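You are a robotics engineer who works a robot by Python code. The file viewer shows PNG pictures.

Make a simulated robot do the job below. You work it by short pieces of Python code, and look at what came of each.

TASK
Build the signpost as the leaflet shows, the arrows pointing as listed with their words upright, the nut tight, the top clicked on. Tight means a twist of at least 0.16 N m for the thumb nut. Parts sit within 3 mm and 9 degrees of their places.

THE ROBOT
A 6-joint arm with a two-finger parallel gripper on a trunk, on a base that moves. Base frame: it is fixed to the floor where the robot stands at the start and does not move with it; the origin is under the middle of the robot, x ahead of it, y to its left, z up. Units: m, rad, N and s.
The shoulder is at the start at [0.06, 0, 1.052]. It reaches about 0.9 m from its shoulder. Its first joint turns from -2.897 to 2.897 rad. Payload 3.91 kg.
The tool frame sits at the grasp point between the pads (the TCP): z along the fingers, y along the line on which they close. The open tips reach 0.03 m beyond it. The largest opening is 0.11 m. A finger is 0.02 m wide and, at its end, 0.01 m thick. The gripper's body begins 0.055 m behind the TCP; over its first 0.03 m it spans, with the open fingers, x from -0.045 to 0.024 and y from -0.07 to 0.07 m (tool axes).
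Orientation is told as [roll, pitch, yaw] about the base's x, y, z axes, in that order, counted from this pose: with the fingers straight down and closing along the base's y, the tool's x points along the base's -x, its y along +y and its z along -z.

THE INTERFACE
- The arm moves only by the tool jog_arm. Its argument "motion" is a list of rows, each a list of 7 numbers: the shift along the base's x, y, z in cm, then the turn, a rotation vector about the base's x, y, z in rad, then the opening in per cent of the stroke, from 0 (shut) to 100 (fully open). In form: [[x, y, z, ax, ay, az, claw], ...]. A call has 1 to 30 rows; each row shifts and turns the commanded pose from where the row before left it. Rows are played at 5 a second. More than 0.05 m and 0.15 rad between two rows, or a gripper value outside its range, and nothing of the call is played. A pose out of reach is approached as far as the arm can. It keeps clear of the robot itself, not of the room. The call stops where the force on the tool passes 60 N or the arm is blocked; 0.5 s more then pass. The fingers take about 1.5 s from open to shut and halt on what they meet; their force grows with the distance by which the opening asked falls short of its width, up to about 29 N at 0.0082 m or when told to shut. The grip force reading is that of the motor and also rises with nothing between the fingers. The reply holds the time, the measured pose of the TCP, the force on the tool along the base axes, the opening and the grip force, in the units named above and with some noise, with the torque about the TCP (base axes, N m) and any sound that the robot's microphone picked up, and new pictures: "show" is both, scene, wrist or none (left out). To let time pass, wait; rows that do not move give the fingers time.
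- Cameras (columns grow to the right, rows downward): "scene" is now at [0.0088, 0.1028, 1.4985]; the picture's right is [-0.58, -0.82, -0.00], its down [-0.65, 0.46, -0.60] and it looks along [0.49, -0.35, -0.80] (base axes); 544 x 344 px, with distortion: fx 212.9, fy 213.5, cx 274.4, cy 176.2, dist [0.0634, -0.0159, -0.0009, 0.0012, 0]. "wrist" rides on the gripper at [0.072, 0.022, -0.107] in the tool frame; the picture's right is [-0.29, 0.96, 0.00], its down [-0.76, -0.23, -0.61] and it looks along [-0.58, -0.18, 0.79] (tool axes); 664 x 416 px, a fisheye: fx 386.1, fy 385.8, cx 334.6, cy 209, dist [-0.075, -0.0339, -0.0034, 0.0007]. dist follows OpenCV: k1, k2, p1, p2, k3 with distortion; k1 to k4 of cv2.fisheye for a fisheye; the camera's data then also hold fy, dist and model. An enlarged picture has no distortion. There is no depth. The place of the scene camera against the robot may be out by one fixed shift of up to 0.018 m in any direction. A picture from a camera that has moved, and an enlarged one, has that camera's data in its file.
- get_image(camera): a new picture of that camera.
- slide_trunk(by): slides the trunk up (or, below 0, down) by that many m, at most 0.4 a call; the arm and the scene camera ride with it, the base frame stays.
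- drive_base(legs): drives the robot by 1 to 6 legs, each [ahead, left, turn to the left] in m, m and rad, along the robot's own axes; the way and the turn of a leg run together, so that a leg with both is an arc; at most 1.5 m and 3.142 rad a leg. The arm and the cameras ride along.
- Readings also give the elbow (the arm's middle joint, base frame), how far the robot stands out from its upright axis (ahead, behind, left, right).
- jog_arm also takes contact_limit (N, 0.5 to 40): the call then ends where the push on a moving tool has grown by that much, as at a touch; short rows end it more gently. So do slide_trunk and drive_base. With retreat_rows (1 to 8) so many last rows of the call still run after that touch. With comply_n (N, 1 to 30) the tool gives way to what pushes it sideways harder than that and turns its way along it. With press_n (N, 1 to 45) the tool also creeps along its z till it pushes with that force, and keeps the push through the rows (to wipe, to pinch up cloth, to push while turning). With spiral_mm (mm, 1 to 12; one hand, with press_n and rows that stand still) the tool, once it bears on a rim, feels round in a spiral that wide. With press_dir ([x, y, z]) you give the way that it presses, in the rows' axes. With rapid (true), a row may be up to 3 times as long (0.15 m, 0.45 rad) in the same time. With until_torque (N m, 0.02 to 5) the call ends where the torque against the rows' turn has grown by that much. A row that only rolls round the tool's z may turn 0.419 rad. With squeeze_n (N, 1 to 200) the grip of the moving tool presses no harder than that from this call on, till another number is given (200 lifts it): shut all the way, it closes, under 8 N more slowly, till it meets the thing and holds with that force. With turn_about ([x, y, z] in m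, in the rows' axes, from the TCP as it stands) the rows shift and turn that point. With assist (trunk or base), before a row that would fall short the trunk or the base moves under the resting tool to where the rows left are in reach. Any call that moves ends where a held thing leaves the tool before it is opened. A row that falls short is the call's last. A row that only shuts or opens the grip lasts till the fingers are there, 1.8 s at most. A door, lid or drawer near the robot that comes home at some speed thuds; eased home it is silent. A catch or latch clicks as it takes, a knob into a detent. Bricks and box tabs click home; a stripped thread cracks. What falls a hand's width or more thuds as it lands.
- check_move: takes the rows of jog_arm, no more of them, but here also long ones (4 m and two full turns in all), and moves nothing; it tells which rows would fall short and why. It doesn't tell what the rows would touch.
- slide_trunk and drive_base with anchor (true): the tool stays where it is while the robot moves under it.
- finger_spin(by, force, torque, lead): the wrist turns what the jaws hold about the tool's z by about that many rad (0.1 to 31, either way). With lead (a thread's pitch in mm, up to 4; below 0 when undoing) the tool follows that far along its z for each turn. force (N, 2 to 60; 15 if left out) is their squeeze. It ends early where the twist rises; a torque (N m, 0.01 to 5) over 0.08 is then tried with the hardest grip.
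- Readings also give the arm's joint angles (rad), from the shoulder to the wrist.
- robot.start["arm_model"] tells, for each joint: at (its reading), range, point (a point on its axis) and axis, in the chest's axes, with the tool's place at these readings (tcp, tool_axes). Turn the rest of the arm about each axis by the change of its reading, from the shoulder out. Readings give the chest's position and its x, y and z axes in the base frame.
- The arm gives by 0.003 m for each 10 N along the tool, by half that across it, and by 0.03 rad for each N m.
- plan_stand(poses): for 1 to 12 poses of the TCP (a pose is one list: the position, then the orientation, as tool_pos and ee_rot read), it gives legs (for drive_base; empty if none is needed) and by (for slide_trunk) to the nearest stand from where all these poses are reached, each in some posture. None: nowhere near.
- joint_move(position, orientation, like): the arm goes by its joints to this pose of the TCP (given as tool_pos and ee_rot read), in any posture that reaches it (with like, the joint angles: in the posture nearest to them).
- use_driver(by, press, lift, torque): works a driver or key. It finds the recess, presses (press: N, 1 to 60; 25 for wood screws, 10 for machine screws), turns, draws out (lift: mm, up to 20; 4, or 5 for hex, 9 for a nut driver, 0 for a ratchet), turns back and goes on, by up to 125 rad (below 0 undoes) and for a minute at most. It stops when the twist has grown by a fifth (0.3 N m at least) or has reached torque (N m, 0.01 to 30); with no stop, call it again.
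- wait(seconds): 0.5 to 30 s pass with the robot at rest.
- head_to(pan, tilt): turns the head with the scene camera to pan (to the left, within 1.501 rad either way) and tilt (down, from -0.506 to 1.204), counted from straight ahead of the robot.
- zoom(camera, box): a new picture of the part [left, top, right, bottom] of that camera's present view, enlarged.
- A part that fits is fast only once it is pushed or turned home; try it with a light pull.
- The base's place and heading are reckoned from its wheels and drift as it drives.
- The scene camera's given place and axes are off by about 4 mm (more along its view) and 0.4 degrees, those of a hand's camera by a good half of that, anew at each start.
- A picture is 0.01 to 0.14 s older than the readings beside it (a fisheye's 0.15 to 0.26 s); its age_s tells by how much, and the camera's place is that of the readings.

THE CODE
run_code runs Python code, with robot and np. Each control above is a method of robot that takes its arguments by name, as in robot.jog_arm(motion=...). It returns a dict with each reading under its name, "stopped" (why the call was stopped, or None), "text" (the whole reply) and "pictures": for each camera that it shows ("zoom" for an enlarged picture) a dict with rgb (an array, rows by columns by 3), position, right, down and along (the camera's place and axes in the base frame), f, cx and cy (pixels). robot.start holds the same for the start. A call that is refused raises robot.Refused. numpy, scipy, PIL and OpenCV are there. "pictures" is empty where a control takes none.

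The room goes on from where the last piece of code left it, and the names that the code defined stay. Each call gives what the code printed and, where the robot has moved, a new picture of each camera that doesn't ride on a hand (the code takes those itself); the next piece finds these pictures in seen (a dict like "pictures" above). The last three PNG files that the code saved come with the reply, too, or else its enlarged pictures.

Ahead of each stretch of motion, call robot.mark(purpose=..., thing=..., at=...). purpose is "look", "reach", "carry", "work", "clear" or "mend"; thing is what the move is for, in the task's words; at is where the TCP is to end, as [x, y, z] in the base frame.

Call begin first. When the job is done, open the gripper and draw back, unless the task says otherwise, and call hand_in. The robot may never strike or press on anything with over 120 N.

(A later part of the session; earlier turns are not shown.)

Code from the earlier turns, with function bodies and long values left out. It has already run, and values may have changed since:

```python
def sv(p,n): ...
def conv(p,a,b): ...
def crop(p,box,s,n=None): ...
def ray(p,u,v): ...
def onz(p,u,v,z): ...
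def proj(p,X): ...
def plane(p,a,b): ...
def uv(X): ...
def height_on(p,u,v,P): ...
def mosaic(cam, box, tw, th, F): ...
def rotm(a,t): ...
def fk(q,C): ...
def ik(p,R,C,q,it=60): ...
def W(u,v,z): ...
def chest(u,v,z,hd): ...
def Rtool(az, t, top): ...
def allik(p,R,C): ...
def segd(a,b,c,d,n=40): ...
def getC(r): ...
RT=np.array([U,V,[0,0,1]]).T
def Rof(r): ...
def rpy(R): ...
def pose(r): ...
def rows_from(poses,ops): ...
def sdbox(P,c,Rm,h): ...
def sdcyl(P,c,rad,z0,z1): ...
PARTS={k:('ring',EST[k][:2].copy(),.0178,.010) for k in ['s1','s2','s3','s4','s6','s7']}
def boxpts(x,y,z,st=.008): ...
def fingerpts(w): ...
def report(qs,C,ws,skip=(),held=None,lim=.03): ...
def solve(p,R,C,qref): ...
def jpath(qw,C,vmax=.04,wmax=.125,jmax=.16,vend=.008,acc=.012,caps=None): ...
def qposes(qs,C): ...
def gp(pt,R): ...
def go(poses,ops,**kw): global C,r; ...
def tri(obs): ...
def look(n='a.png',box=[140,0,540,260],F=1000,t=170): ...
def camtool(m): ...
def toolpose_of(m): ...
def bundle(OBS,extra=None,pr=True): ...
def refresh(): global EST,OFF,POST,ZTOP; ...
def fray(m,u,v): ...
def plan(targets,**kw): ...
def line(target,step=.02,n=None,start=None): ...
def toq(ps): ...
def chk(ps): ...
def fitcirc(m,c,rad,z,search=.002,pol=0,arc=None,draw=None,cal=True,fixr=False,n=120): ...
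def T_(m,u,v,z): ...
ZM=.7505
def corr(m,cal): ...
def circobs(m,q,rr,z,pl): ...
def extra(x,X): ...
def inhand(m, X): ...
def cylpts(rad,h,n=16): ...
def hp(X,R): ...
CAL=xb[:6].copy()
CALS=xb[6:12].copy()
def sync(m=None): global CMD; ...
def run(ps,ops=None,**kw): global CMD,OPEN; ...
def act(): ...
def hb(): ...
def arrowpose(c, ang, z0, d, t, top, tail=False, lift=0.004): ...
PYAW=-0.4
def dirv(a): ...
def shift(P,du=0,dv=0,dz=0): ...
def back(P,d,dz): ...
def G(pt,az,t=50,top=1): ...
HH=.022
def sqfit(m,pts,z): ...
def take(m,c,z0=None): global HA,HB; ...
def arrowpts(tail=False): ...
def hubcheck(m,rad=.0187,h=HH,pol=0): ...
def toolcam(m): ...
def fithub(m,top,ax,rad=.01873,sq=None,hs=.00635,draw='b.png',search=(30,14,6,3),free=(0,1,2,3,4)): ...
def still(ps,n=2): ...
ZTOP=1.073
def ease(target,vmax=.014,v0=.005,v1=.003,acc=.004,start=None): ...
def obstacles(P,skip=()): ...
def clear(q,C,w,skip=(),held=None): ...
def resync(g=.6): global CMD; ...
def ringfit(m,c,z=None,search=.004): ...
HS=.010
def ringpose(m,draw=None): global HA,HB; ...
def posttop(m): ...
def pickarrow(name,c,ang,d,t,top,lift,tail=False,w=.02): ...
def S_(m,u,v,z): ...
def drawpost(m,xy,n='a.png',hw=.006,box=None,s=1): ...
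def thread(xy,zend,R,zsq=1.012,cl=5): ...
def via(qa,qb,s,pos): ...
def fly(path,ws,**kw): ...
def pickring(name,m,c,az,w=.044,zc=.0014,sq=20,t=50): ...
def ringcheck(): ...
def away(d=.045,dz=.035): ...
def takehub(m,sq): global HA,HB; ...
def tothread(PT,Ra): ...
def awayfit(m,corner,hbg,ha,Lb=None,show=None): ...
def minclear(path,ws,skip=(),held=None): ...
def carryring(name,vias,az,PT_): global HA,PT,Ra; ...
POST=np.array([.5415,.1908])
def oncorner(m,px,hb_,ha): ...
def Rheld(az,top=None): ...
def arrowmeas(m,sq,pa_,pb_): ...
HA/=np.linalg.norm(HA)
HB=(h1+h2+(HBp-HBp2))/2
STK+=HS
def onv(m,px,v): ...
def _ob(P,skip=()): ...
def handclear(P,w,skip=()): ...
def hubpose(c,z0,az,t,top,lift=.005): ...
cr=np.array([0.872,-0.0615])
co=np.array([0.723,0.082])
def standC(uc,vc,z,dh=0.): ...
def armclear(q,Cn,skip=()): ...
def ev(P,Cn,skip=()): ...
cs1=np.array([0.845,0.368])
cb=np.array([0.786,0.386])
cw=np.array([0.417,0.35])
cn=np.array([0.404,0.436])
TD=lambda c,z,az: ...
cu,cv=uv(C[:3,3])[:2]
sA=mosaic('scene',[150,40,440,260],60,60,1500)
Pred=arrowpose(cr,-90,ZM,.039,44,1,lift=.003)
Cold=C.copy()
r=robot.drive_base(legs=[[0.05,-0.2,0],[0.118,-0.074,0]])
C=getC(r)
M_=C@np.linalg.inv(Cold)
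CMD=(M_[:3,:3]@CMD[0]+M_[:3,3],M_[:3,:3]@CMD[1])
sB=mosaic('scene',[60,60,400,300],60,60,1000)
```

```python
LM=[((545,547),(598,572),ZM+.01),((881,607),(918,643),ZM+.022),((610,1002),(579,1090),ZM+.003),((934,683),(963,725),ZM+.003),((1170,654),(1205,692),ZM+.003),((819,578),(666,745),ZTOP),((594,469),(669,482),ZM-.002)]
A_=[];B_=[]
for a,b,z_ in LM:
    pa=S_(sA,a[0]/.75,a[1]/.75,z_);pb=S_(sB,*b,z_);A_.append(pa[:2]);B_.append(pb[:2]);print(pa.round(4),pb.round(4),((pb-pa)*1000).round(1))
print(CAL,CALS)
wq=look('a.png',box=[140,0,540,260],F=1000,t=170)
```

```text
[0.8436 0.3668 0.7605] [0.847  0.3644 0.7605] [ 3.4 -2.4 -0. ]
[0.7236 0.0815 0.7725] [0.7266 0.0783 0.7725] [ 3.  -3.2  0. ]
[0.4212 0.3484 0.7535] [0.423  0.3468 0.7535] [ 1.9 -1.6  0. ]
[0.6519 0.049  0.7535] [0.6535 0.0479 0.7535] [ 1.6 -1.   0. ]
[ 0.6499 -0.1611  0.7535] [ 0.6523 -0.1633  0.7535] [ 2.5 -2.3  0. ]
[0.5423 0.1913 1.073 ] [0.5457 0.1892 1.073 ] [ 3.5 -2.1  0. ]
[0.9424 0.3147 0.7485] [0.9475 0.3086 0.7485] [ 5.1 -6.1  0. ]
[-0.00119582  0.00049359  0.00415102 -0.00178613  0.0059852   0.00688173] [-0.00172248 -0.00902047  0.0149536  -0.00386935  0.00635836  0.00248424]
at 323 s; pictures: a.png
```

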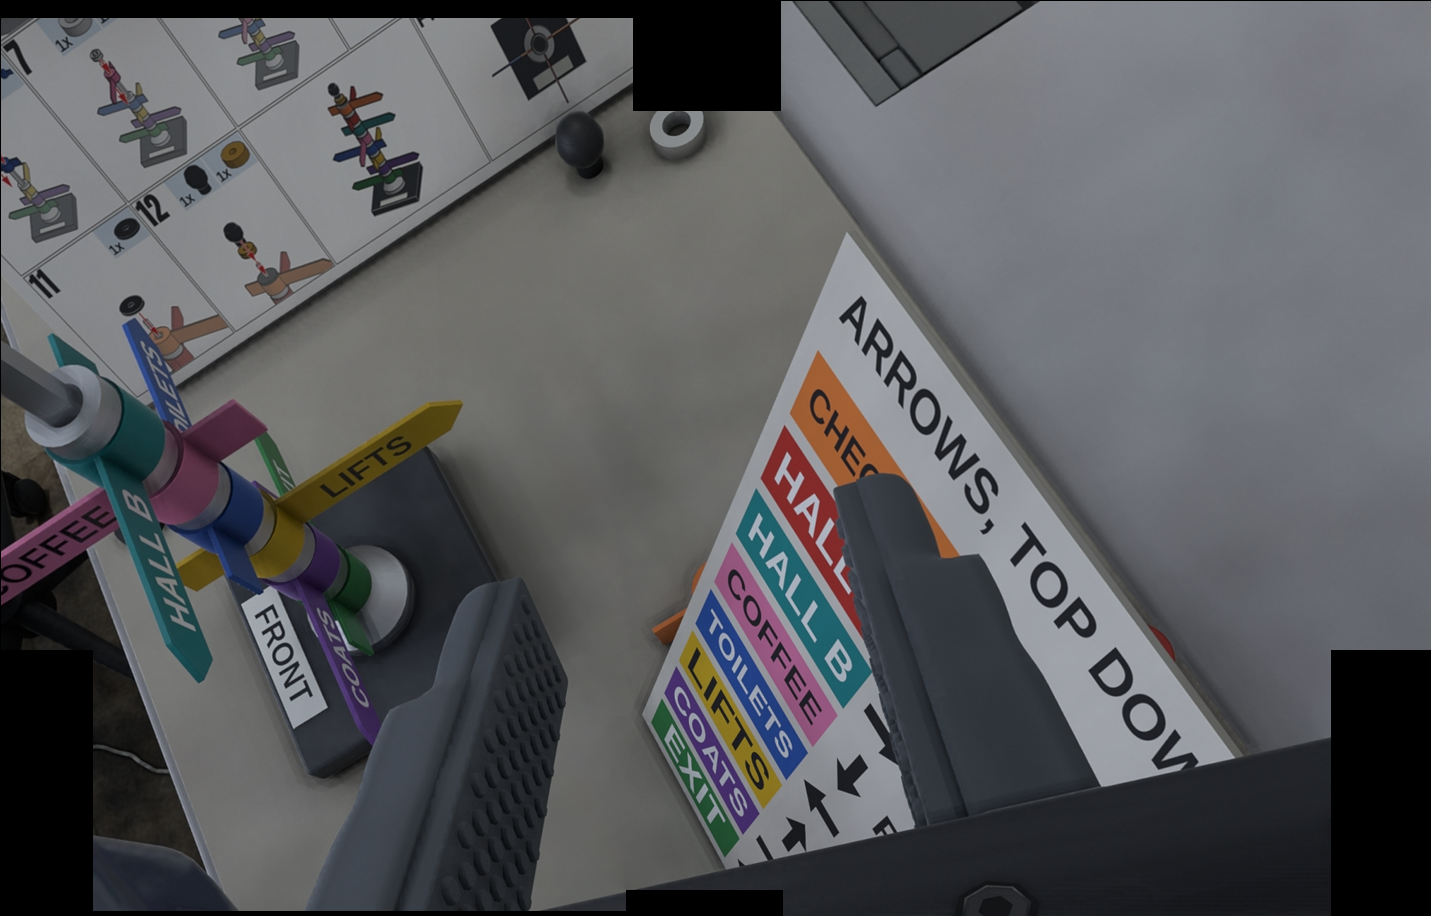

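```python
OFF=np.array([.0027,-.0022])
POST=POST+np.array([.0031,-.002])
for k,(ty,cc,a,h) in list(PARTS.items()):
    PARTS[k]=(ty,POST.copy() if (ty=='stack' or (ty=='arrow' and h is not None)) else np.array(cc)+OFF,a,h)
cr=cr+OFF+[0,-.0006];co=co+OFF;cs1=cs1+OFF;cb=cb+OFF;cw=cw+OFF;cn=cn+OFF
_ob0=_ob
def _ob(P,skip=()):
    fixed=('leaflet','list','listfoot','listback')
    o=_ob0(P,tuple(skip)+fixed);o2=_ob0(P-np.r_[OFF,0],tuple(PARTS)+('mat','post','plate')+tuple(skip));o.update(o2);return o
Pred=arrowpose(cr,-90,ZM,.039,44,1,lift=.003);print(uv(Pred[0]))
resync(.8)
qa=ik(*CMD,C,r['joint angles'])[0];qe=solve(*shift(Pred,.006,0,.05),C,qa)
for vs in ([(.35,(0.85,-0.125,1.085)),(.7,(0.905,-0.135,0.95))],[(.35,(0.86,-0.135,1.08)),(.7,(0.91,-0.145,0.94))]):
    path=plan([via(qa,qe,s,p) for s,p in vs]+[qe])
    ws=np.interp(np.arange(len(path)),[0,8],[.046,.02])
    report(path,C,ws,lim=.05)
print([uv(p).round(3).tolist() for p,R in qposes(path,C)])
```

```text
[ 0.8747 -0.1169  0.782 ]
rows 14 q6 min 1.10 q5 0.85..0.94 q7 0.72..1.02 | body-listback 31@14, finger-red 31@14, body-list 32@10, fore-list 34@14, finger-listback 39@14, finger-list 46@6
rows 14 q6 min 1.10 q5 0.84..0.94 q7 0.72..1.02 | body-listback 31@14, finger-red 31@14, fore-list 34@14, finger-listback 39@14, body-list 39@10
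[[0.707, -0.097, 1.148], [0.719, -0.101, 1.148], [0.742, -0.108, 1.145], [0.775, -0.117, 1.137], [0.809, -0.125, 1.123], [0.84, -0.131, 1.102], [0.865, -0.136, 1.073], [0.887, -0.142, 1.042], [0.904, -0.147, 1.009], [0.913, -0.149, 0.972], [0.909, -0.144, 0.935], [0.899, -0.136, 0.899], [0.89, -0.128, 0.866], [0.884, -0.121, 0.844], [0.881, -0.117, 0.832]]
at 323 s; pictures: none, as the robot has not moved
```

```python
robot.mark(purpose='reach',thing='red HALL A arrow',at=Pred[0].tolist())
fly(path,ws,contact_limit=None) if False else fly(path,ws)
C=getC(r)
w_=look('a.png',box=[140,0,540,300],F=1000,t=170)
```

```text
t 326.4 stop None err mm [ 0.9 -0.1  0.8] rot [0.0021 0.0022 0.0006] F [-0.3  0.3 -0.2] w 0.0196 0.1 q [0.274, 1.3, 0.0, 1.185, 0.852, 1.098, 0.724] chest z 1.1396 []
   >> ['mean force: [-0.3, 0.0, -0.04]']
at 326 s; pictures: scene, a.png
```

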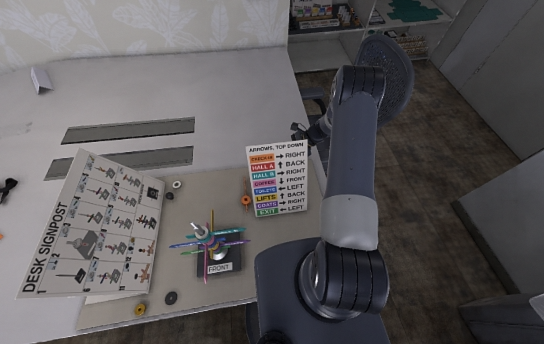

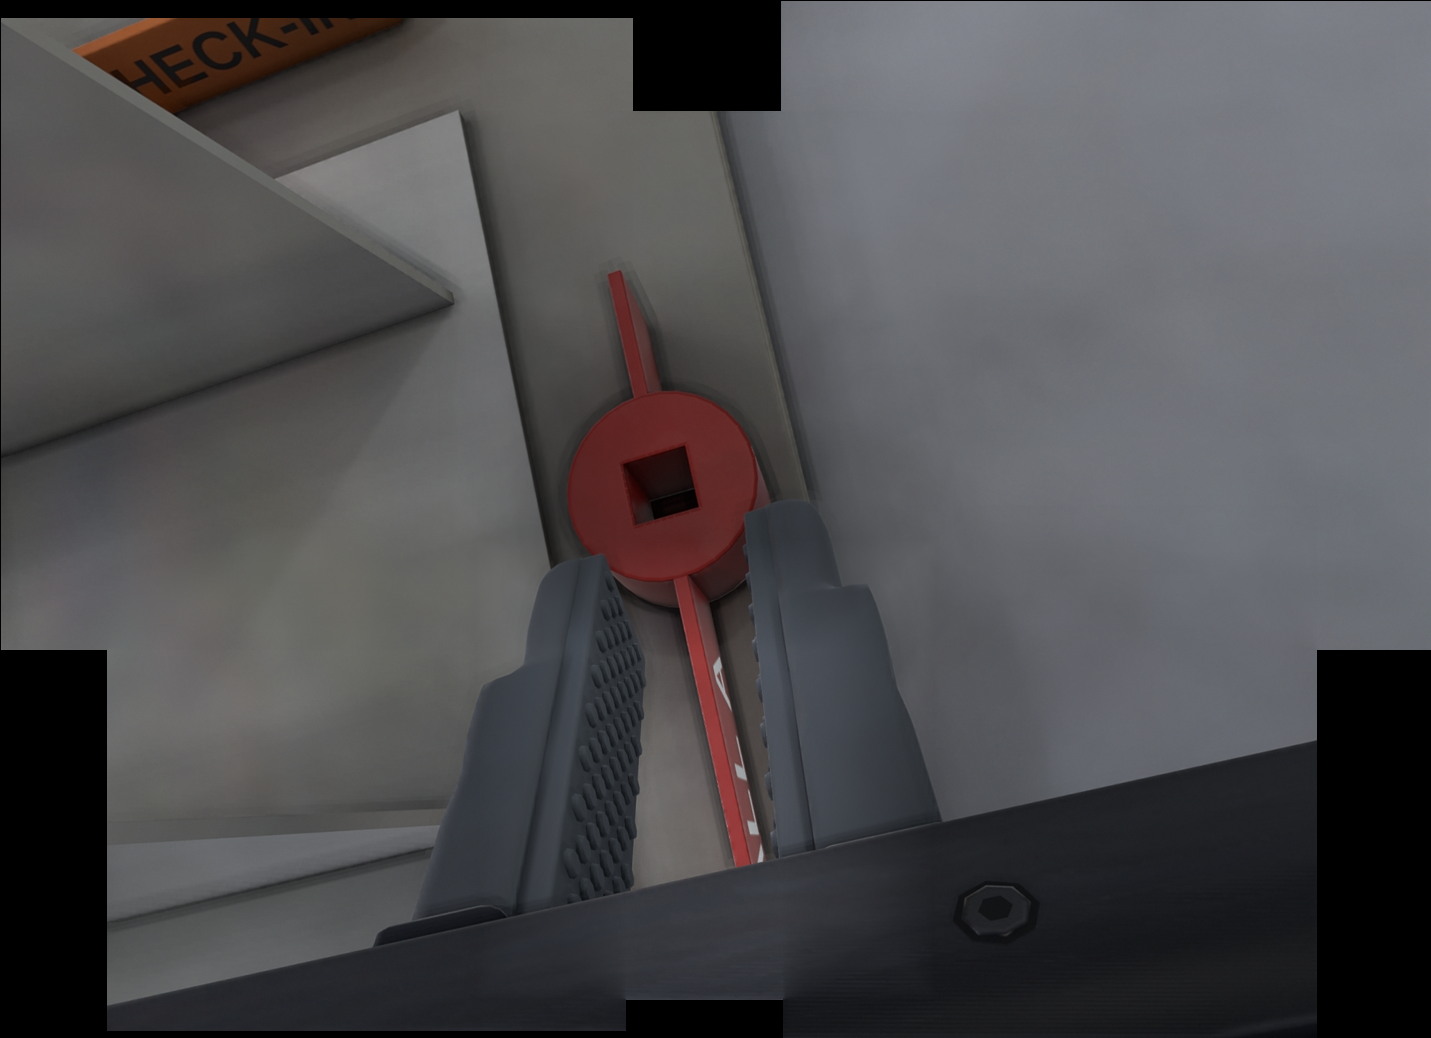

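```python
cg,an,dz=arrowmeas(w_,[(622,463),(686,446),(699,507),(634,526)],(615,274),(742,860))
print(T_(w_,453,302,ZM+.003),T_(w_,459,111,ZM+.003))
ok=pickarrow('red',cg,an,.0375,43,1,.0025+dz)
m=look('a.png',box=[200,20,480,250],F=1300,t=140)
```

```text
[ 0.87647005 -0.06346327] -90.56028924184535 dz 0.0017955842647095967 [0.013  0.013  0.0125 0.0132]
[0.83636397 0.00106089 0.7535    ] [0.84699041 0.04596851 0.7535    ]
rows 8 q6 min 1.03 q5 0.85..0.88 q7 0.67..0.72 | finger-listfoot 10@8, body-listback 16@8, fore-list 18@8
t 329.0 stop None err mm [-0.1  0.2 -0.3] rot [-0.0005  0.0022  0.0033] F [ 0.2  0.5 -0.5] w 0.0196 0.1 q [0.269, 1.403, 0.0, 1.152, 0.878, 1.031, 0.675] chest z 1.1395 []
t 330.2 stop None err mm [-0.2  0.6  0.1] rot [-0.0005  0.0029  0.004 ] F [-0.9  0.1  0.1] w 0.002 29.1 q [0.267, 1.401, 0.0, 1.152, 0.878, 1.031, 0.675] chest z 1.1395 []
   >> ['mean force: [0.05, 0.04, 0.09]']
at 330 s; pictures: scene, a.png
```

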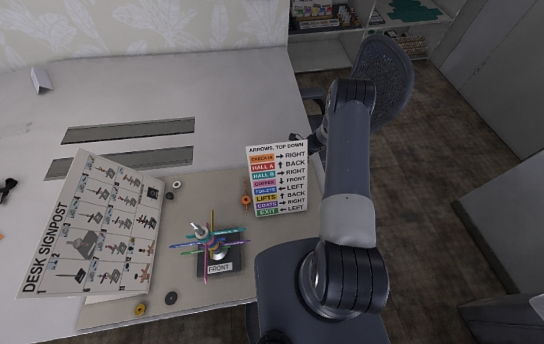

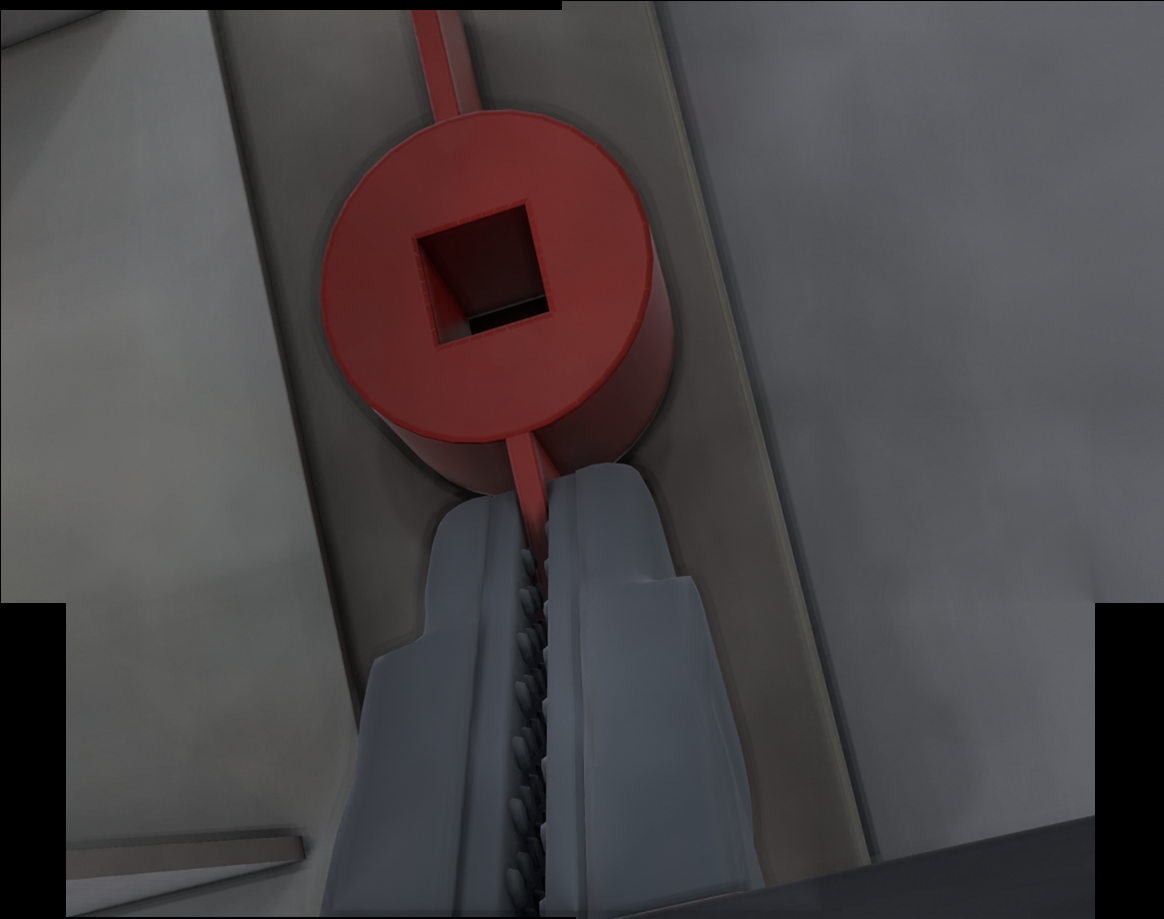

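```python
SQ=[(415,238),(527,202),(551,313),(438,347)]
c_,a_=takehub(m,SQ);print(c_,a_,HB+HA*HH)
HB=c_-HA*HH;print(HB);hb()
Ra=Rheld(180+PYAW-.15);PT=np.array([0.5450,0.1888]);held=arrowpts()
tg=[shift(CMD,.006,0,.03),hp((0.905,-0.068,0.90),Rheld(93)),hp((0.885,-0.035,1.045),Rheld(105)),hp((0.76,0.075,1.105),Rheld(140)),hp((0.62,0.168,1.108),Rheld(172)),hp((PT[0]+.017,PT[1],ZTOP+.022),Ra),hp((*PT,ZTOP+.008),Ra)]
path=plan(tg,vmax=.03,acc=.005,vend=.004)
report(path,C,.003,held=held,lim=.05)
report(toq(ease(hp((*PT,STK),Ra),start=tg[-1])),C,.022,skip=('stack',),lim=.04)
print(np.round(path[::4],2))
```

```text
in hand [0.0151 0.0007 0.0575] [ 0.6828 -0.0029 -0.7307]
shift mm [-0.1 -0.2  0.7] pitch deg -0.3 roll 0.1 inl 0.9
[0.03004081 0.00049251 0.0421316 ] [ 0.68671251  0.00092773 -0.72692852] [0.030162   0.00070925 0.04141573]
[0.01502045 0.00049251 0.05820608]
held bottom [ 0.8768 -0.0632  0.7499] tilt [ 0.0028 -0.    ] cmd [ 0.877  -0.0634  0.7512]
rows 30 q6 min 1.03 q5 0.46..0.88 q7 0.62..0.98 | held-mat 1@0, finger-mat 4@0, held-post 8@30, held-listfoot 12@0, body-listback 16@0, fore-list 18@0, finger-listfoot 19@0, held-listback 22@0, finger-post 29@30, finger-listback 29@0, body-list 40@7, body-mat 44@0, body-listfoot 47@0
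rows 9 q6 min 1.48 q5 0.46..0.47 q7 0.52..0.62 | finger-post 17@6, finger-teal 24@9
[[ 0.27  1.4   0.    1.15  0.88  1.03  0.67]
 [ 0.27  1.29  0.    1.17  0.84  1.09  0.74]
 [ 0.26  1.11  0.    1.13  0.75  1.28  0.89]
 [ 0.2   0.94  0.    1.07  0.68  1.51  0.98]
 [ 0.03  0.8   0.    1.11  0.59  1.7   0.89]
 [-0.21  0.72  0.    1.18  0.51  1.77  0.75]
 [-0.49  0.68  0.    1.26  0.46  1.79  0.65]
 [-0.68  0.64  0.    1.39  0.46  1.72  0.62]]
at 330 s; pictures: none, as the robot has not moved
```

```python
robot.mark(purpose='carry',thing='red HALL A arrow onto the post, pointing back',at=hp((*PT,STK),Ra)[0].tolist())
fly(path,0.0);C=getC(r);hb()
m=look('a.png',box=[200,20,480,250],F=1300,t=140)
c_,a_=fithub(m,HB+HA*HH,HA,draw=None)
sC=mosaic('scene',[175,195,245,275],40,40,2600);sv(sC,'b.png')
```

```text
t 337.7 stop None err mm [-0.9  2.3 -2.1] rot [0.0022 0.0025 0.0033] F [-0.1  0.8 -0.7] w 0.002 28.9 q [-0.7, 0.635, 0.0, 1.44, 0.466, 1.672, 0.611] chest z 1.1395 []
   >> ['mean force: [-0.14, 0.23, -0.45]']
held bottom [0.5456 0.1884 1.0796] tilt [ 0.0039 -0.0007] cmd [0.545  0.1888 1.081 ]
shift mm [ 0.   0.1 -0.2] pitch deg -0.0 roll 0.2 inl 0.95
at 338 s; pictures: scene, a.png, b.png
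```

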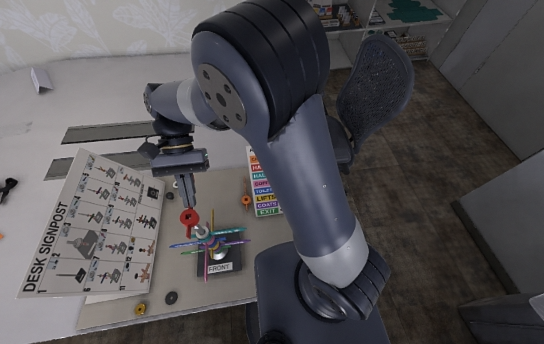

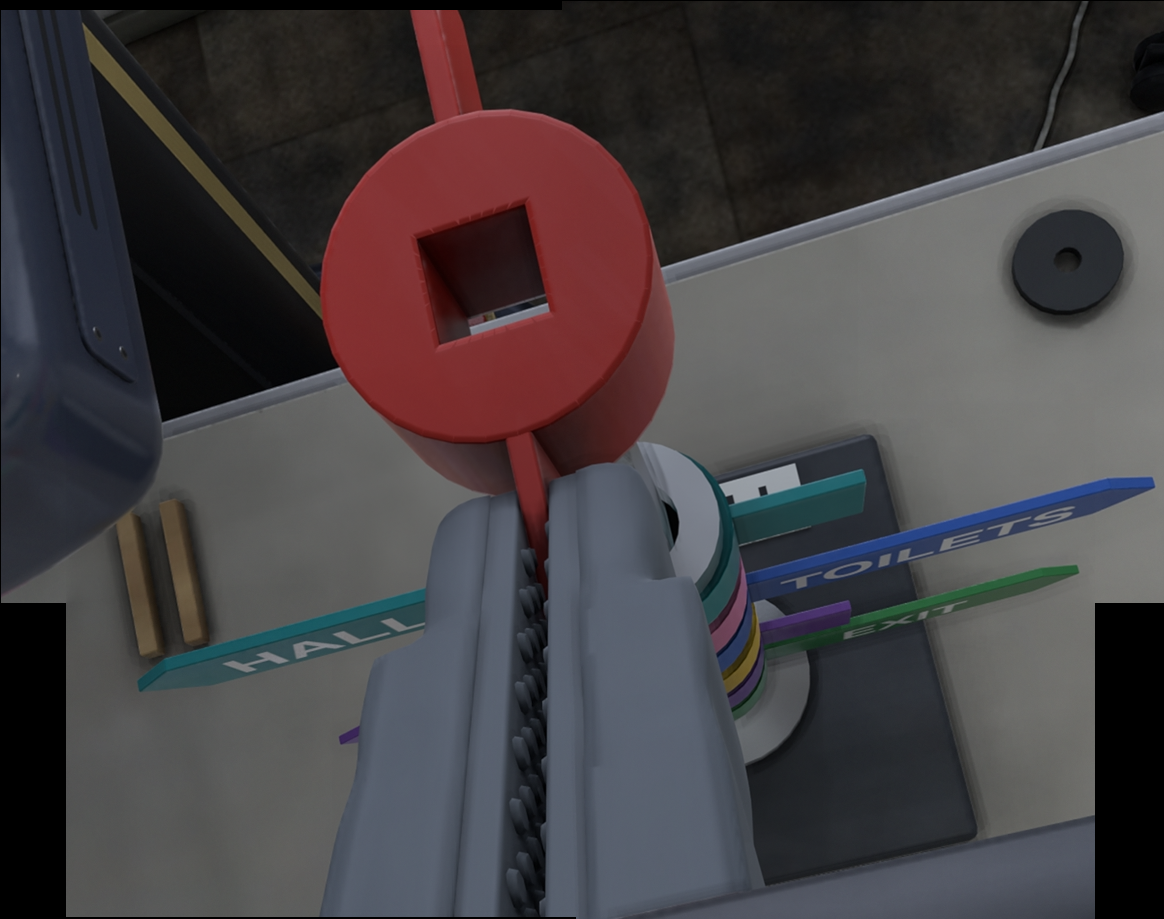

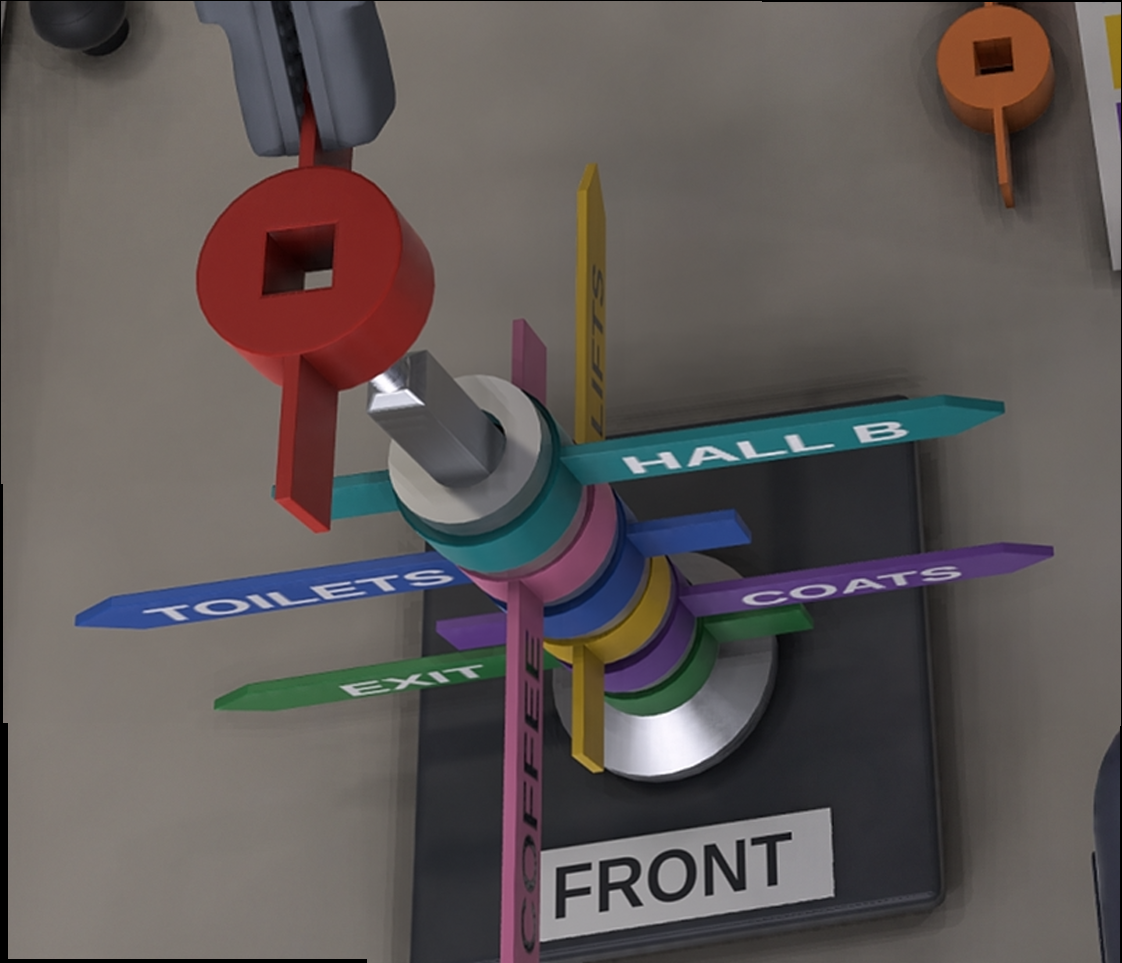

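```python
print('hub',S_(sC,299,260,1.1016),'post',S_(sB,666,745,ZTOP))
a=T_(m,863,473,0.9795);b=T_(m,165,662,0.9795);d=(b-a)/np.linalg.norm(b-a);print(a,b,a+d*.045,np.linalg.norm(b-a),np.degrees(np.arctan2(d[1],d[0])))
p,R=toolpose_of(m);y=RT.T@R[:,1];print('tool yaw',np.degrees(np.arctan2(y[1],y[0]))+90)
print('washer',T_(m,1067,259,ZM+.003))
```

```text
hub [0.54746158 0.18814057 1.1016    ] post [0.54572741 0.18916592 1.073     ]
[0.54414905 0.2352655  0.9795    ] [0.54247242 0.08476028 0.9795    ] [0.54364778 0.19026829 0.9795    ] 0.15051456592379325 -90.63825218127754
tool yaw 179.6906184703645
washer [0.42408863 0.34810448 0.7535    ]
at 338 s; pictures: none, as the robot has not moved
```

```python
PT=np.array([0.5434,0.1900]);POST[:]=[0.5438,0.1898]
Ra=Rheld(179.3)
a_=line(hp((*PT,ZTOP+.004),Ra),n=1)
run(still(a_+ease(hp((*PT,ZTOP-HH),Ra),vmax=.005,v0=.004,v1=.004,start=a_[-1])[1:]),0.0,contact_limit=3);hb()
m=look('a.png',box=[240,40,420,180],F=2000,t=90);cp=posttop(m)
p,R=toolpose_of(m);print(uv(p+R@(HB+HA*HH)),uv(p+R@HB))
```

```text
t 339.7 stop None err mm [-0.   0.1 -1.1] rot [ 0.0007  0.0015 -0.0028] F [ 0.4 -0.   0.1] w 0.002 28.7 q [-0.702, 0.681, 0.0, 1.47, 0.469, 1.6, 0.585] chest z 1.1395 []
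   >> ['mean force: [-0.42, 0.31, -0.38]']
held bottom [0.5446 0.1901 1.0512] tilt [ 0.0041 -0.0015] cmd [0.5434 0.19   1.051 ]
post top [0.5433 0.1899] 0.0039 0.77
[0.5446 0.1901 1.0732] [0.5446 0.1901 1.0512]
at 340 s; pictures: scene, a.png
```

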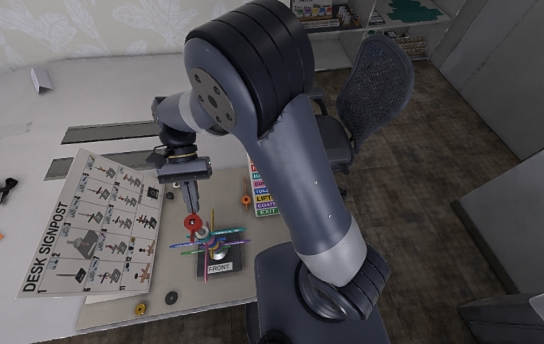

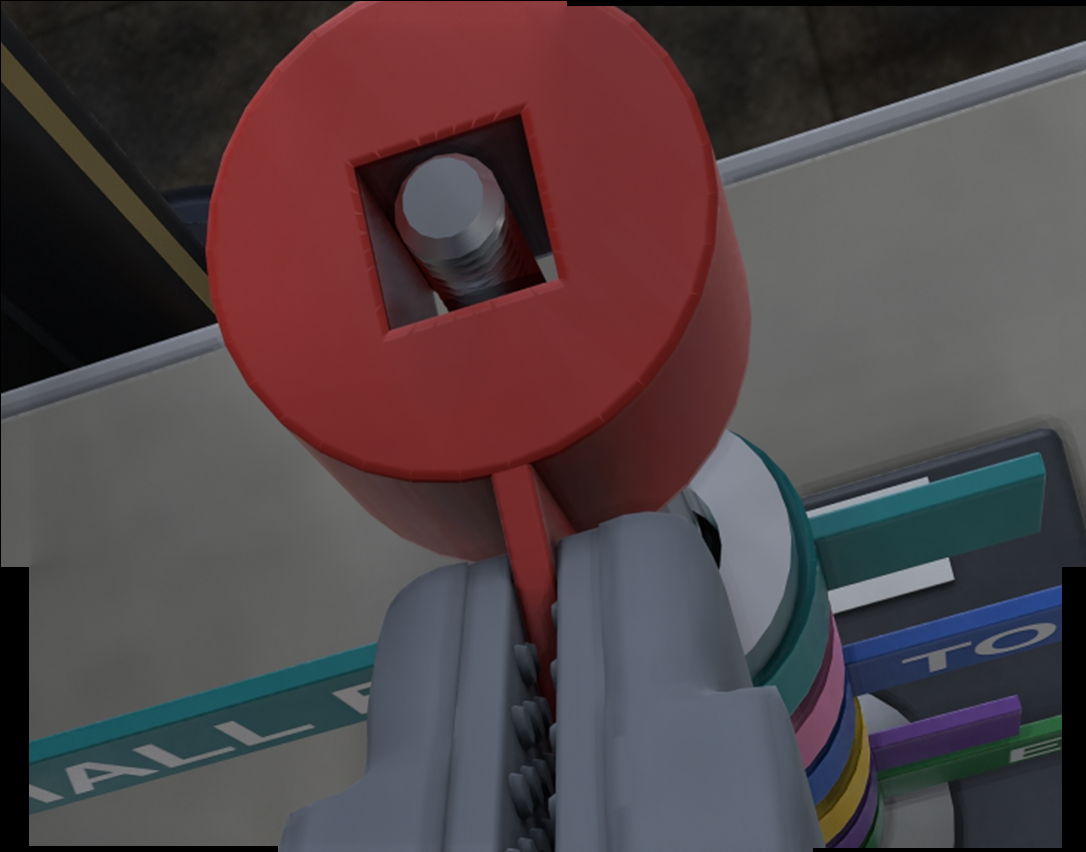

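```python
print(T_(m,443,198,ZTOP),T_(m,456,222,ZTOP))
PT=np.array([0.5419,0.1897])
ok=thread(PT,STK+.0005,Ra,zsq=1.012)
print(ok)
m=look('a.png',box=[200,20,480,250],F=1300,t=140)
c_,a_=fithub(m,HB+HA*HH,HA,draw=None,search=(14,6,3))
```

```text
[0.54257299 0.18967026 1.073     ] [0.54460496 0.19017047 1.073     ]
t 342.3 stop None err mm [ 0.2  0.2 -2.6] rot [-0.0007  0.0015 -0.0014] F [ 2.  -0.7 -0.8] w 0.002 29.2 q [-0.703, 0.749, 0.0, 1.497, 0.469, 1.515, 0.543] chest z 1.1395 []
t 343.5 stop None err mm [ 1.   0.7 -1.7] rot [ 0.0007  0.0015 -0.0028] F [ 1.8 -0.   0.2] w 0.002 29.1 q [-0.703, 0.789, 0.0, 1.504, 0.473, 1.471, 0.522] chest z 1.1395 []
held bottom [0.5426 0.1899 0.99  ] tilt [ 0.0007 -0.0002] cmd [0.5419 0.1897 0.991 ]
True
shift mm [-0.1  0.1 -0.1] pitch deg 0.3 roll 0.1 inl 0.9
at 344 s; pictures: scene, a.png
```

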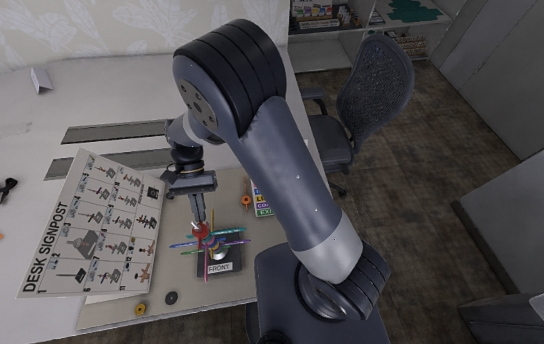

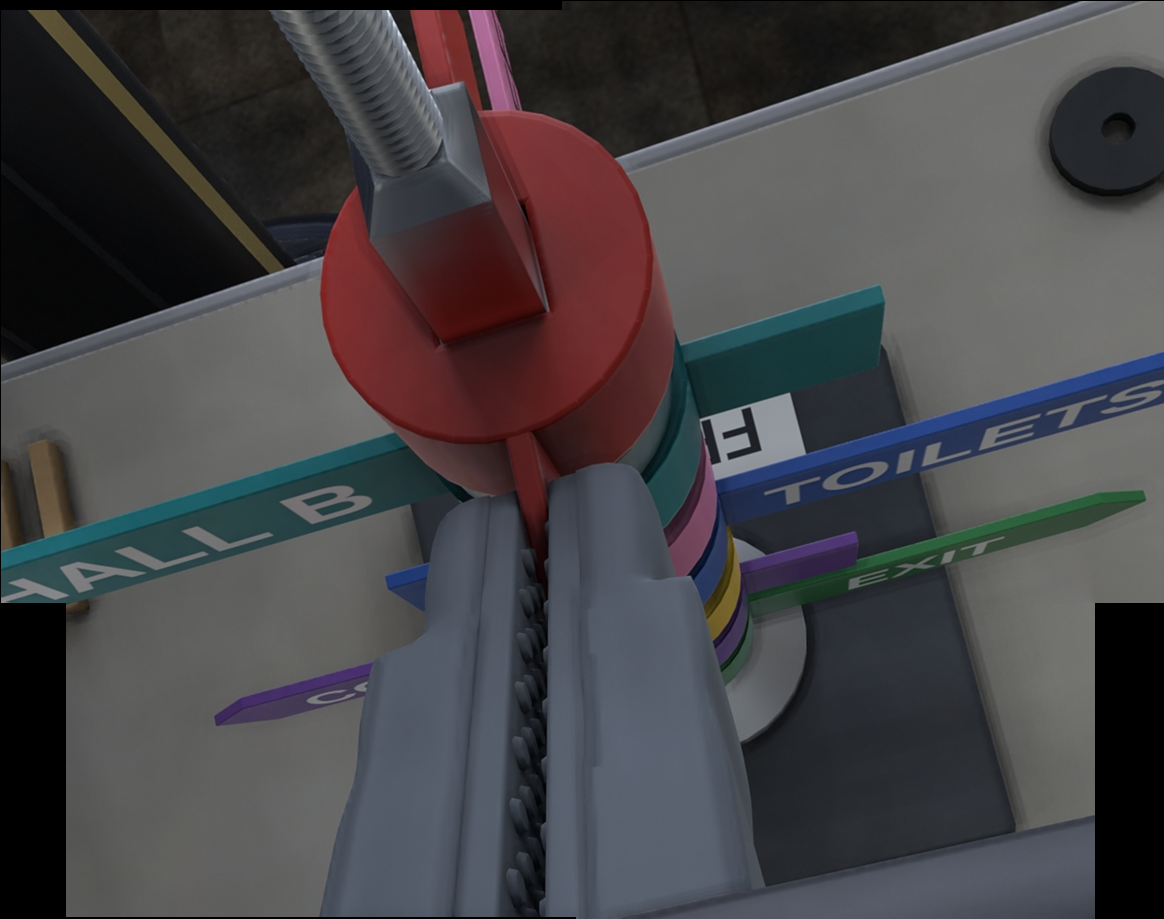

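```python
robot.mark(purpose='clear',thing='red HALL A arrow',at=CMD[0].tolist())
resync(.6);t=shift(CMD,0,0,-.0008);run([CMD,t,t],[0,.022])
POST[:]=[0.5430,0.1898]
for k,(ty,cc,a,h) in list(PARTS.items()):
    if ty=='stack' or (ty=='arrow' and h is not None): PARTS[k]=(ty,POST.copy(),a,h)
PARTS['red']=('arrow',POST.copy(),0.,STK);STK+=HH;PARTS['stack']=('stack',POST,.019,STK);print(STK)
print(T_(wq,677,127,ZM+HS),T_(wq,590,168,ZM+.003),S_(sB,598,572,ZM+HS),S_(sB,566,625,ZM+.025),PARTS['ball'],PARTS['s1'])
for az,t_ in ((90,35),(100,40),(100,50),(110,45),(120,40),(120,30),(130,25)):
    P_=G((*cs1,ZM+.0014),az,t_);print(az,t_,ev(P_,C),handclear(P_,.044,('s1','mat')))
```

```text
t 344.2 stop None err mm [-0.7  0.6 -0.6] rot [-0.0008  0.0011 -0.0018] F [-0.5  0.   0.1] w 0.0219 0.1 q [-0.703, 0.791, 0.0, 1.506, 0.471, 1.47, 0.52] chest z 1.1395 []
1.0125000000000002
[0.84949902 0.3576242  0.7605    ] [0.79322973 0.37540185 0.7535    ] [0.84696041 0.36439418 0.7605    ] [0.78772336 0.38142402 0.7755    ] ('ring', array([0.78676005, 0.38304193]), 0.015, 0.04) ('ring', array([0.8474, 0.3655]), 0.0178, 0.01)
90 35 [-0.64, 1.5, 0.8, 0.88, 0.64, 1.55] fore-red 43 (np.float64(0.013668734689378195), 'finger-ball')
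100 40 [-0.6, 1.55, 0.71, 0.95, 0.8, 1.34] fore-red 53 (np.float64(0.012854134175982013), 'finger-ball')
100 50 [-0.55, 1.59, 0.72, 1.2, 0.87, 1.1] fore-list 29 (np.float64(0.014022098259575955), 'finger-ball')
110 45 [-0.56, 1.64, 0.54, 0.95, 1.01, 1.23] fore-list 35 (np.float64(0.01499402070477146), 'finger-ball')
120 40 [-0.58, 1.72, 0.32, 0.77, 1.18, 1.3] fore-list 42 (np.float64(0.017443834541386455), 'finger-ball')
120 30 [-0.63, 1.67, 0.35, 0.58, 1.13, 1.43] fore-red 38 (np.float64(0.015599013877000585), 'finger-ball')
130 25 [-0.66, 1.75, 0.15, 0.46, 1.29, 1.4] fore-red 19 (np.float64(0.018854488207696477), 'finger-leaflet')
at 344 s; pictures: scene
```

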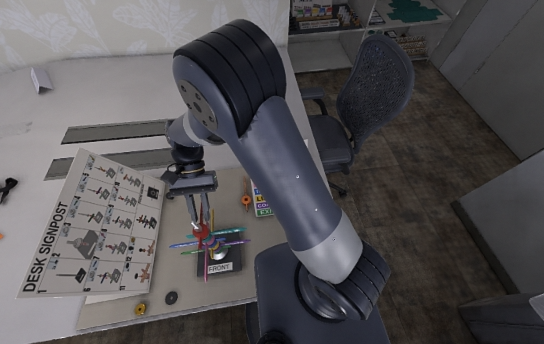

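```python
P=G((*cs1,ZM+.0014),110,42)
aw=away(.03,.04)
qe=solve(*shift(P,.002,-.008,.06),C,aw[-1])
path=plan(aw+[via(aw[-1],qe,.5,(0.75,0.27,0.985)),qe])
ws=np.interp(np.arange(len(path)),[0,4,11],[.022,.022,.044])
report(path,C,ws,lim=.05)
print([uv(p).round(3).tolist() for p,R in qposes(path,C)])
if minclear(path[3:],ws[3:])>.015:
    robot.mark(purpose='reach',thing='seventh spacer',at=P[0].tolist())
    fly(path,ws);C=getC(r)
    w_=look('a.png',box=[140,0,540,260],F=1000,t=170)
    c=ringfit(w_,cs1,search=.006)
```

```text
rows 14 q6 min 1.01 q5 0.45..0.88 q7 0.52..1.29 | finger-red 5@0, finger-stack 6@0, finger-post 16@0, body-red 21@0, finger-teal 22@0, finger-ball 39@14, finger-pink 45@0
[[0.593, 0.189, 1.022], [0.601, 0.189, 1.032], [0.614, 0.188, 1.052], [0.642, 0.197, 1.065], [0.671, 0.214, 1.056], [0.695, 0.229, 1.039], [0.716, 0.244, 1.019], [0.737, 0.26, 0.998], [0.76, 0.278, 0.976], [0.782, 0.296, 0.953], [0.803, 0.312, 0.927], [0.823, 0.326, 0.899], [0.839, 0.337, 0.872], [0.849, 0.343, 0.852], [0.854, 0.346, 0.841]]
at 344 s; pictures: none, as the robot has not moved
```

```python
def rowclear(path,ws,skip=(),held=None):
    ws=np.broadcast_to(ws,len(path));out=[]
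    for q,w in zip(path,ws):
        k,d=min(clear(q,C,w,skip,held).items(),key=lambda x:x[1]);out.append('%s-%s %d'%(*k,d*1000))
    print(out)
rowclear(path,ws)
path=plan(aw+[via(aw[-1],qe,.5,(0.755,0.27,1.015)),qe])
ws=np.interp(np.arange(len(path)),[0,4,11],[.022,.022,.044])
rowclear(path,ws)
```

```text
['finger-red 4', 'finger-red 7', 'finger-red 12', 'finger-red 23', 'finger-red 14', 'finger-red 23', 'finger-red 45', 'finger-red 69', 'body-red 82', 'body-red 102', 'fore-list 110', 'finger-ball 90', 'finger-ball 64', 'finger-ball 47', 'finger-ball 39']
['finger-red 4', 'finger-red 7', 'finger-red 14', 'finger-red 24', 'finger-red 20', 'finger-red 31', 'finger-red 52', 'finger-red 80', 'body-red 101', 'body-red 117', 'fore-list 121', 'finger-ball 99', 'finger-ball 68', 'finger-ball 48', 'finger-ball 39']
at 344 s; pictures: none, as the robot has not moved
```

```python
robot.mark(purpose='reach',thing='seventh spacer',at=P[0].tolist())
fly(path,ws);C=getC(r)
w_=look('a.png',box=[140,0,540,260],F=1000,t=170)
c=ringfit(w_,cs1,search=.006)
```

```text
t 347.5 stop None err mm [-2.2  0.4 -1.8] rot [-0.0054 -0.0028 -0.0002] F [-0.1 -0.3  0.5] w 0.0441 0.1 q [-0.567, 1.47, 0.0, 0.696, 0.883, 0.998, 1.285] chest z 1.1396 []
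   >> ['mean force: [0.5, -0.07, -0.48]']
ring [0.8485 0.3663] 0.00901 1.0 | [0.8485 0.3663] 0.01678 1.0
at 348 s; pictures: scene, a.png
```

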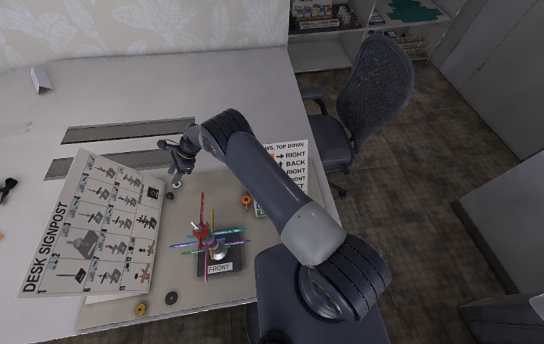

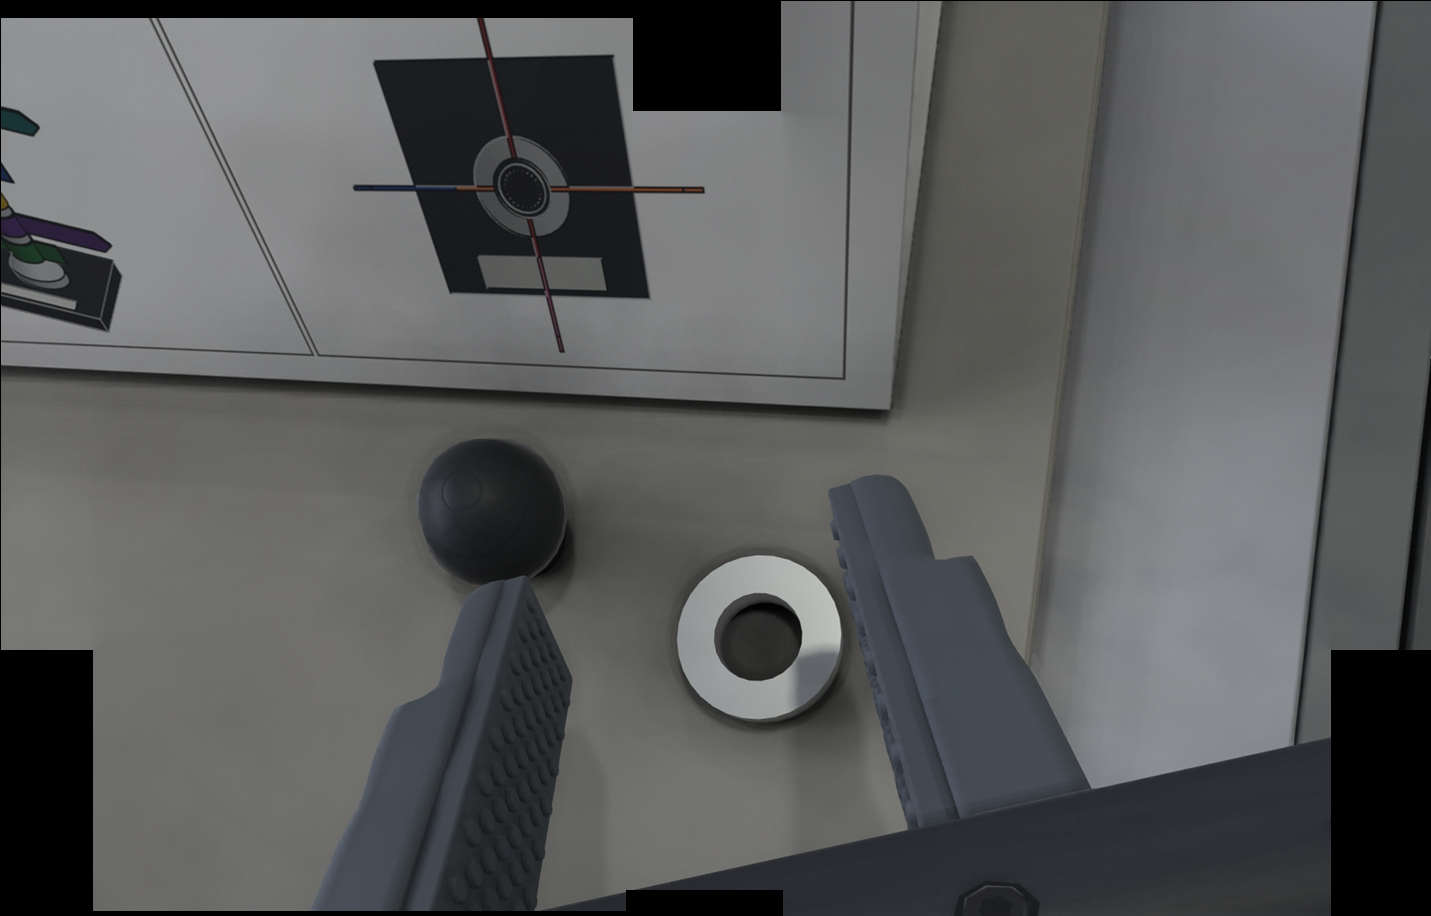

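```python
wball=w_
for z_ in (.015,.02,.025):
    pb=T_(w_,491,512,ZM+z_);dist=np.linalg.norm(W(*pb)-w_['position'])
    e1=T_(w_,491,438,ZM+z_);a=W(*e1)-w_['position'];b=W(*pb)-w_['position'];ang=np.arccos(a@b/np.linalg.norm(a)/np.linalg.norm(b))
    print(pb.round(4),'r',dist*np.sin(ang),S_(sB,566,625,ZM+z_).round(4))
print('pole',[T_(w_,461,491,ZM+z_).round(4) for z_ in (.03,.035,.04)],'stem edge',T_(w_,573,535,ZM),T_(w_,556,568,ZM))
print('leaflet',T_(w_,890,408,ZM+.003),T_(w_,100,371,ZM+.003))
m=pickring('s1',w_,c,110,t=42)
```

```text
[0.7899 0.3868 0.7655] r 0.014939649502515613 [0.7933 0.386  0.7655]
[0.7921 0.3855 0.7705] r 0.01456020669007275 [0.7905 0.3837 0.7705]
[0.7943 0.3842 0.7755] r 0.014180762333956744 [0.7877 0.3814 0.7755]
pole [array([0.7898, 0.3867, 0.7805]), array([0.7922, 0.3853, 0.7855]), array([0.7946, 0.3839, 0.7905])] stem edge [0.80329807 0.38683219 0.7505    ] [0.80028687 0.37915928 0.7505    ]
leaflet [0.86958284 0.41740236 0.7535    ] [0.67887555 0.41805655 0.7535    ]
height offset mm 1.2
rows 10 q6 min 0.99 q5 0.88..0.89 q7 1.28..1.29 | finger-ball 15@10
t 350.9 stop None err mm [-1.3 -0.3 -0.2] rot [ 0.0007 -0.0021  0.0004] F [-0.1 -0.6 -0.1] w 0.0441 0.0 q [-0.578, 1.625, 0.0, 0.546, 0.895, 0.99, 1.279] chest z 1.14 []
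t 351.9 stop None err mm [0.2 1.7 0.4] rot [-0.0008  0.0021  0.0014] F [ 0.2 -0.7 -0.8] w 0.0328 17.2 q [-0.579, 1.627, 0.0, 0.539, 0.89, 0.993, 1.288] chest z 1.14 []
   >> ['mean force: [-0.01, -0.03, 0.19]']
ring [0.8478 0.3679] 0.00905 1.0 | [0.8479 0.3679] 0.0168 0.81
dz 1.1
in hand [-0.0105  0.0004  0.0304] [ 6.691e-01  6.000e-04 -7.431e-01]
at 352 s; pictures: scene, a.png
```

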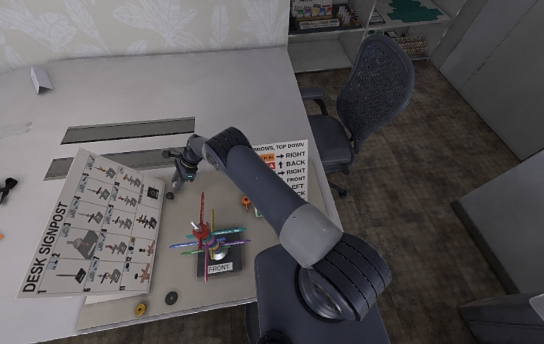

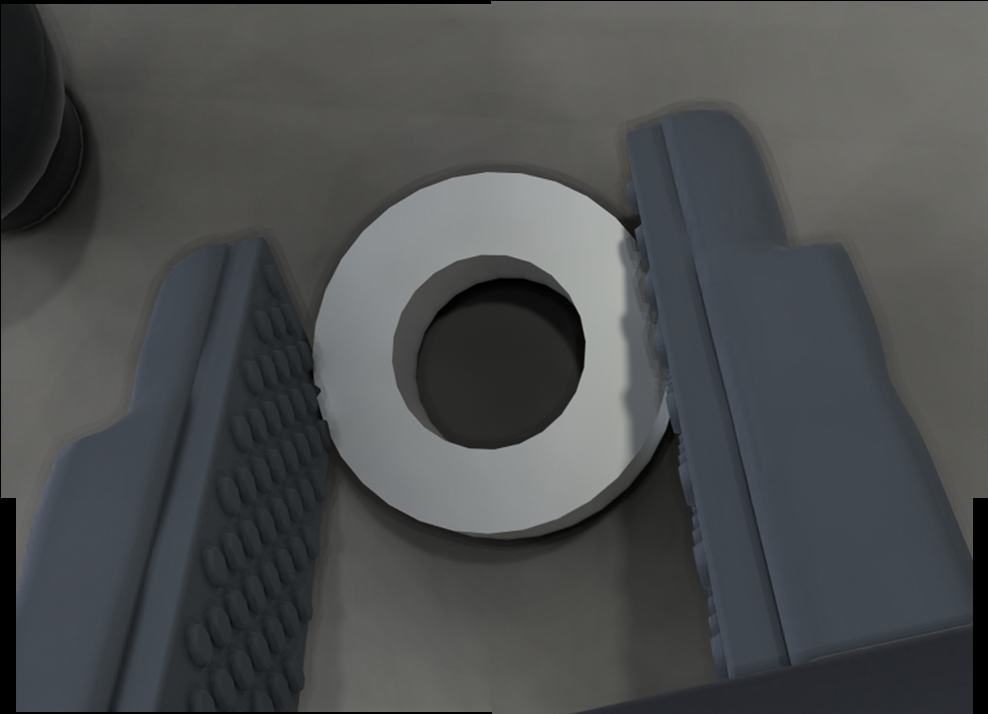

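```python
PARTS['ball']=('ring',np.array([0.7918,0.3857]),.015,.036)
ok=carryring('seventh spacer',[((0.815,0.325,0.90),113),((0.71,0.245,1.07),130),((0.615,0.185,1.108),145)],150,(0.5424,0.1896))
print(ok)
report(toq(ease(hp((*PT,STK),Ra))),C,.046,skip=('stack',),lim=.03)
```

```text
rows 20 q6 min 0.99 q5 0.66..0.89 q7 0.88..1.30 | held-mat 2@0, finger-mat 2@0, held-post 11@20, finger-post 11@20, finger-ball 15@0, held-ball 29@0
t 356.4 stop None err mm [-1.7  0.6  0. ] rot [-0.0003  0.0024  0.0036] F [-0.5 -0.1  0.4] w 0.0328 17.3 q [-0.665, 0.421, 0.0, 1.778, 0.696, 1.333, 0.883] chest z 1.1393 []
   >> ['mean force: [-0.51, 0.33, -0.18]']
held bottom [0.5421 0.1896 1.0801] tilt [ 0.0035 -0.0026] cmd [0.5424 0.1896 1.081 ]
shift mm [ 0.  0. -0.] pitch deg -0.6 roll 0.0 inl 1.0
off [-0.0003  0.    ]
True
rows 7 q6 min 1.18 q5 0.69..0.74 q7 0.75..0.88 | finger-red 2@7, finger-post 14@3
at 356 s; pictures: scene, b.png
```

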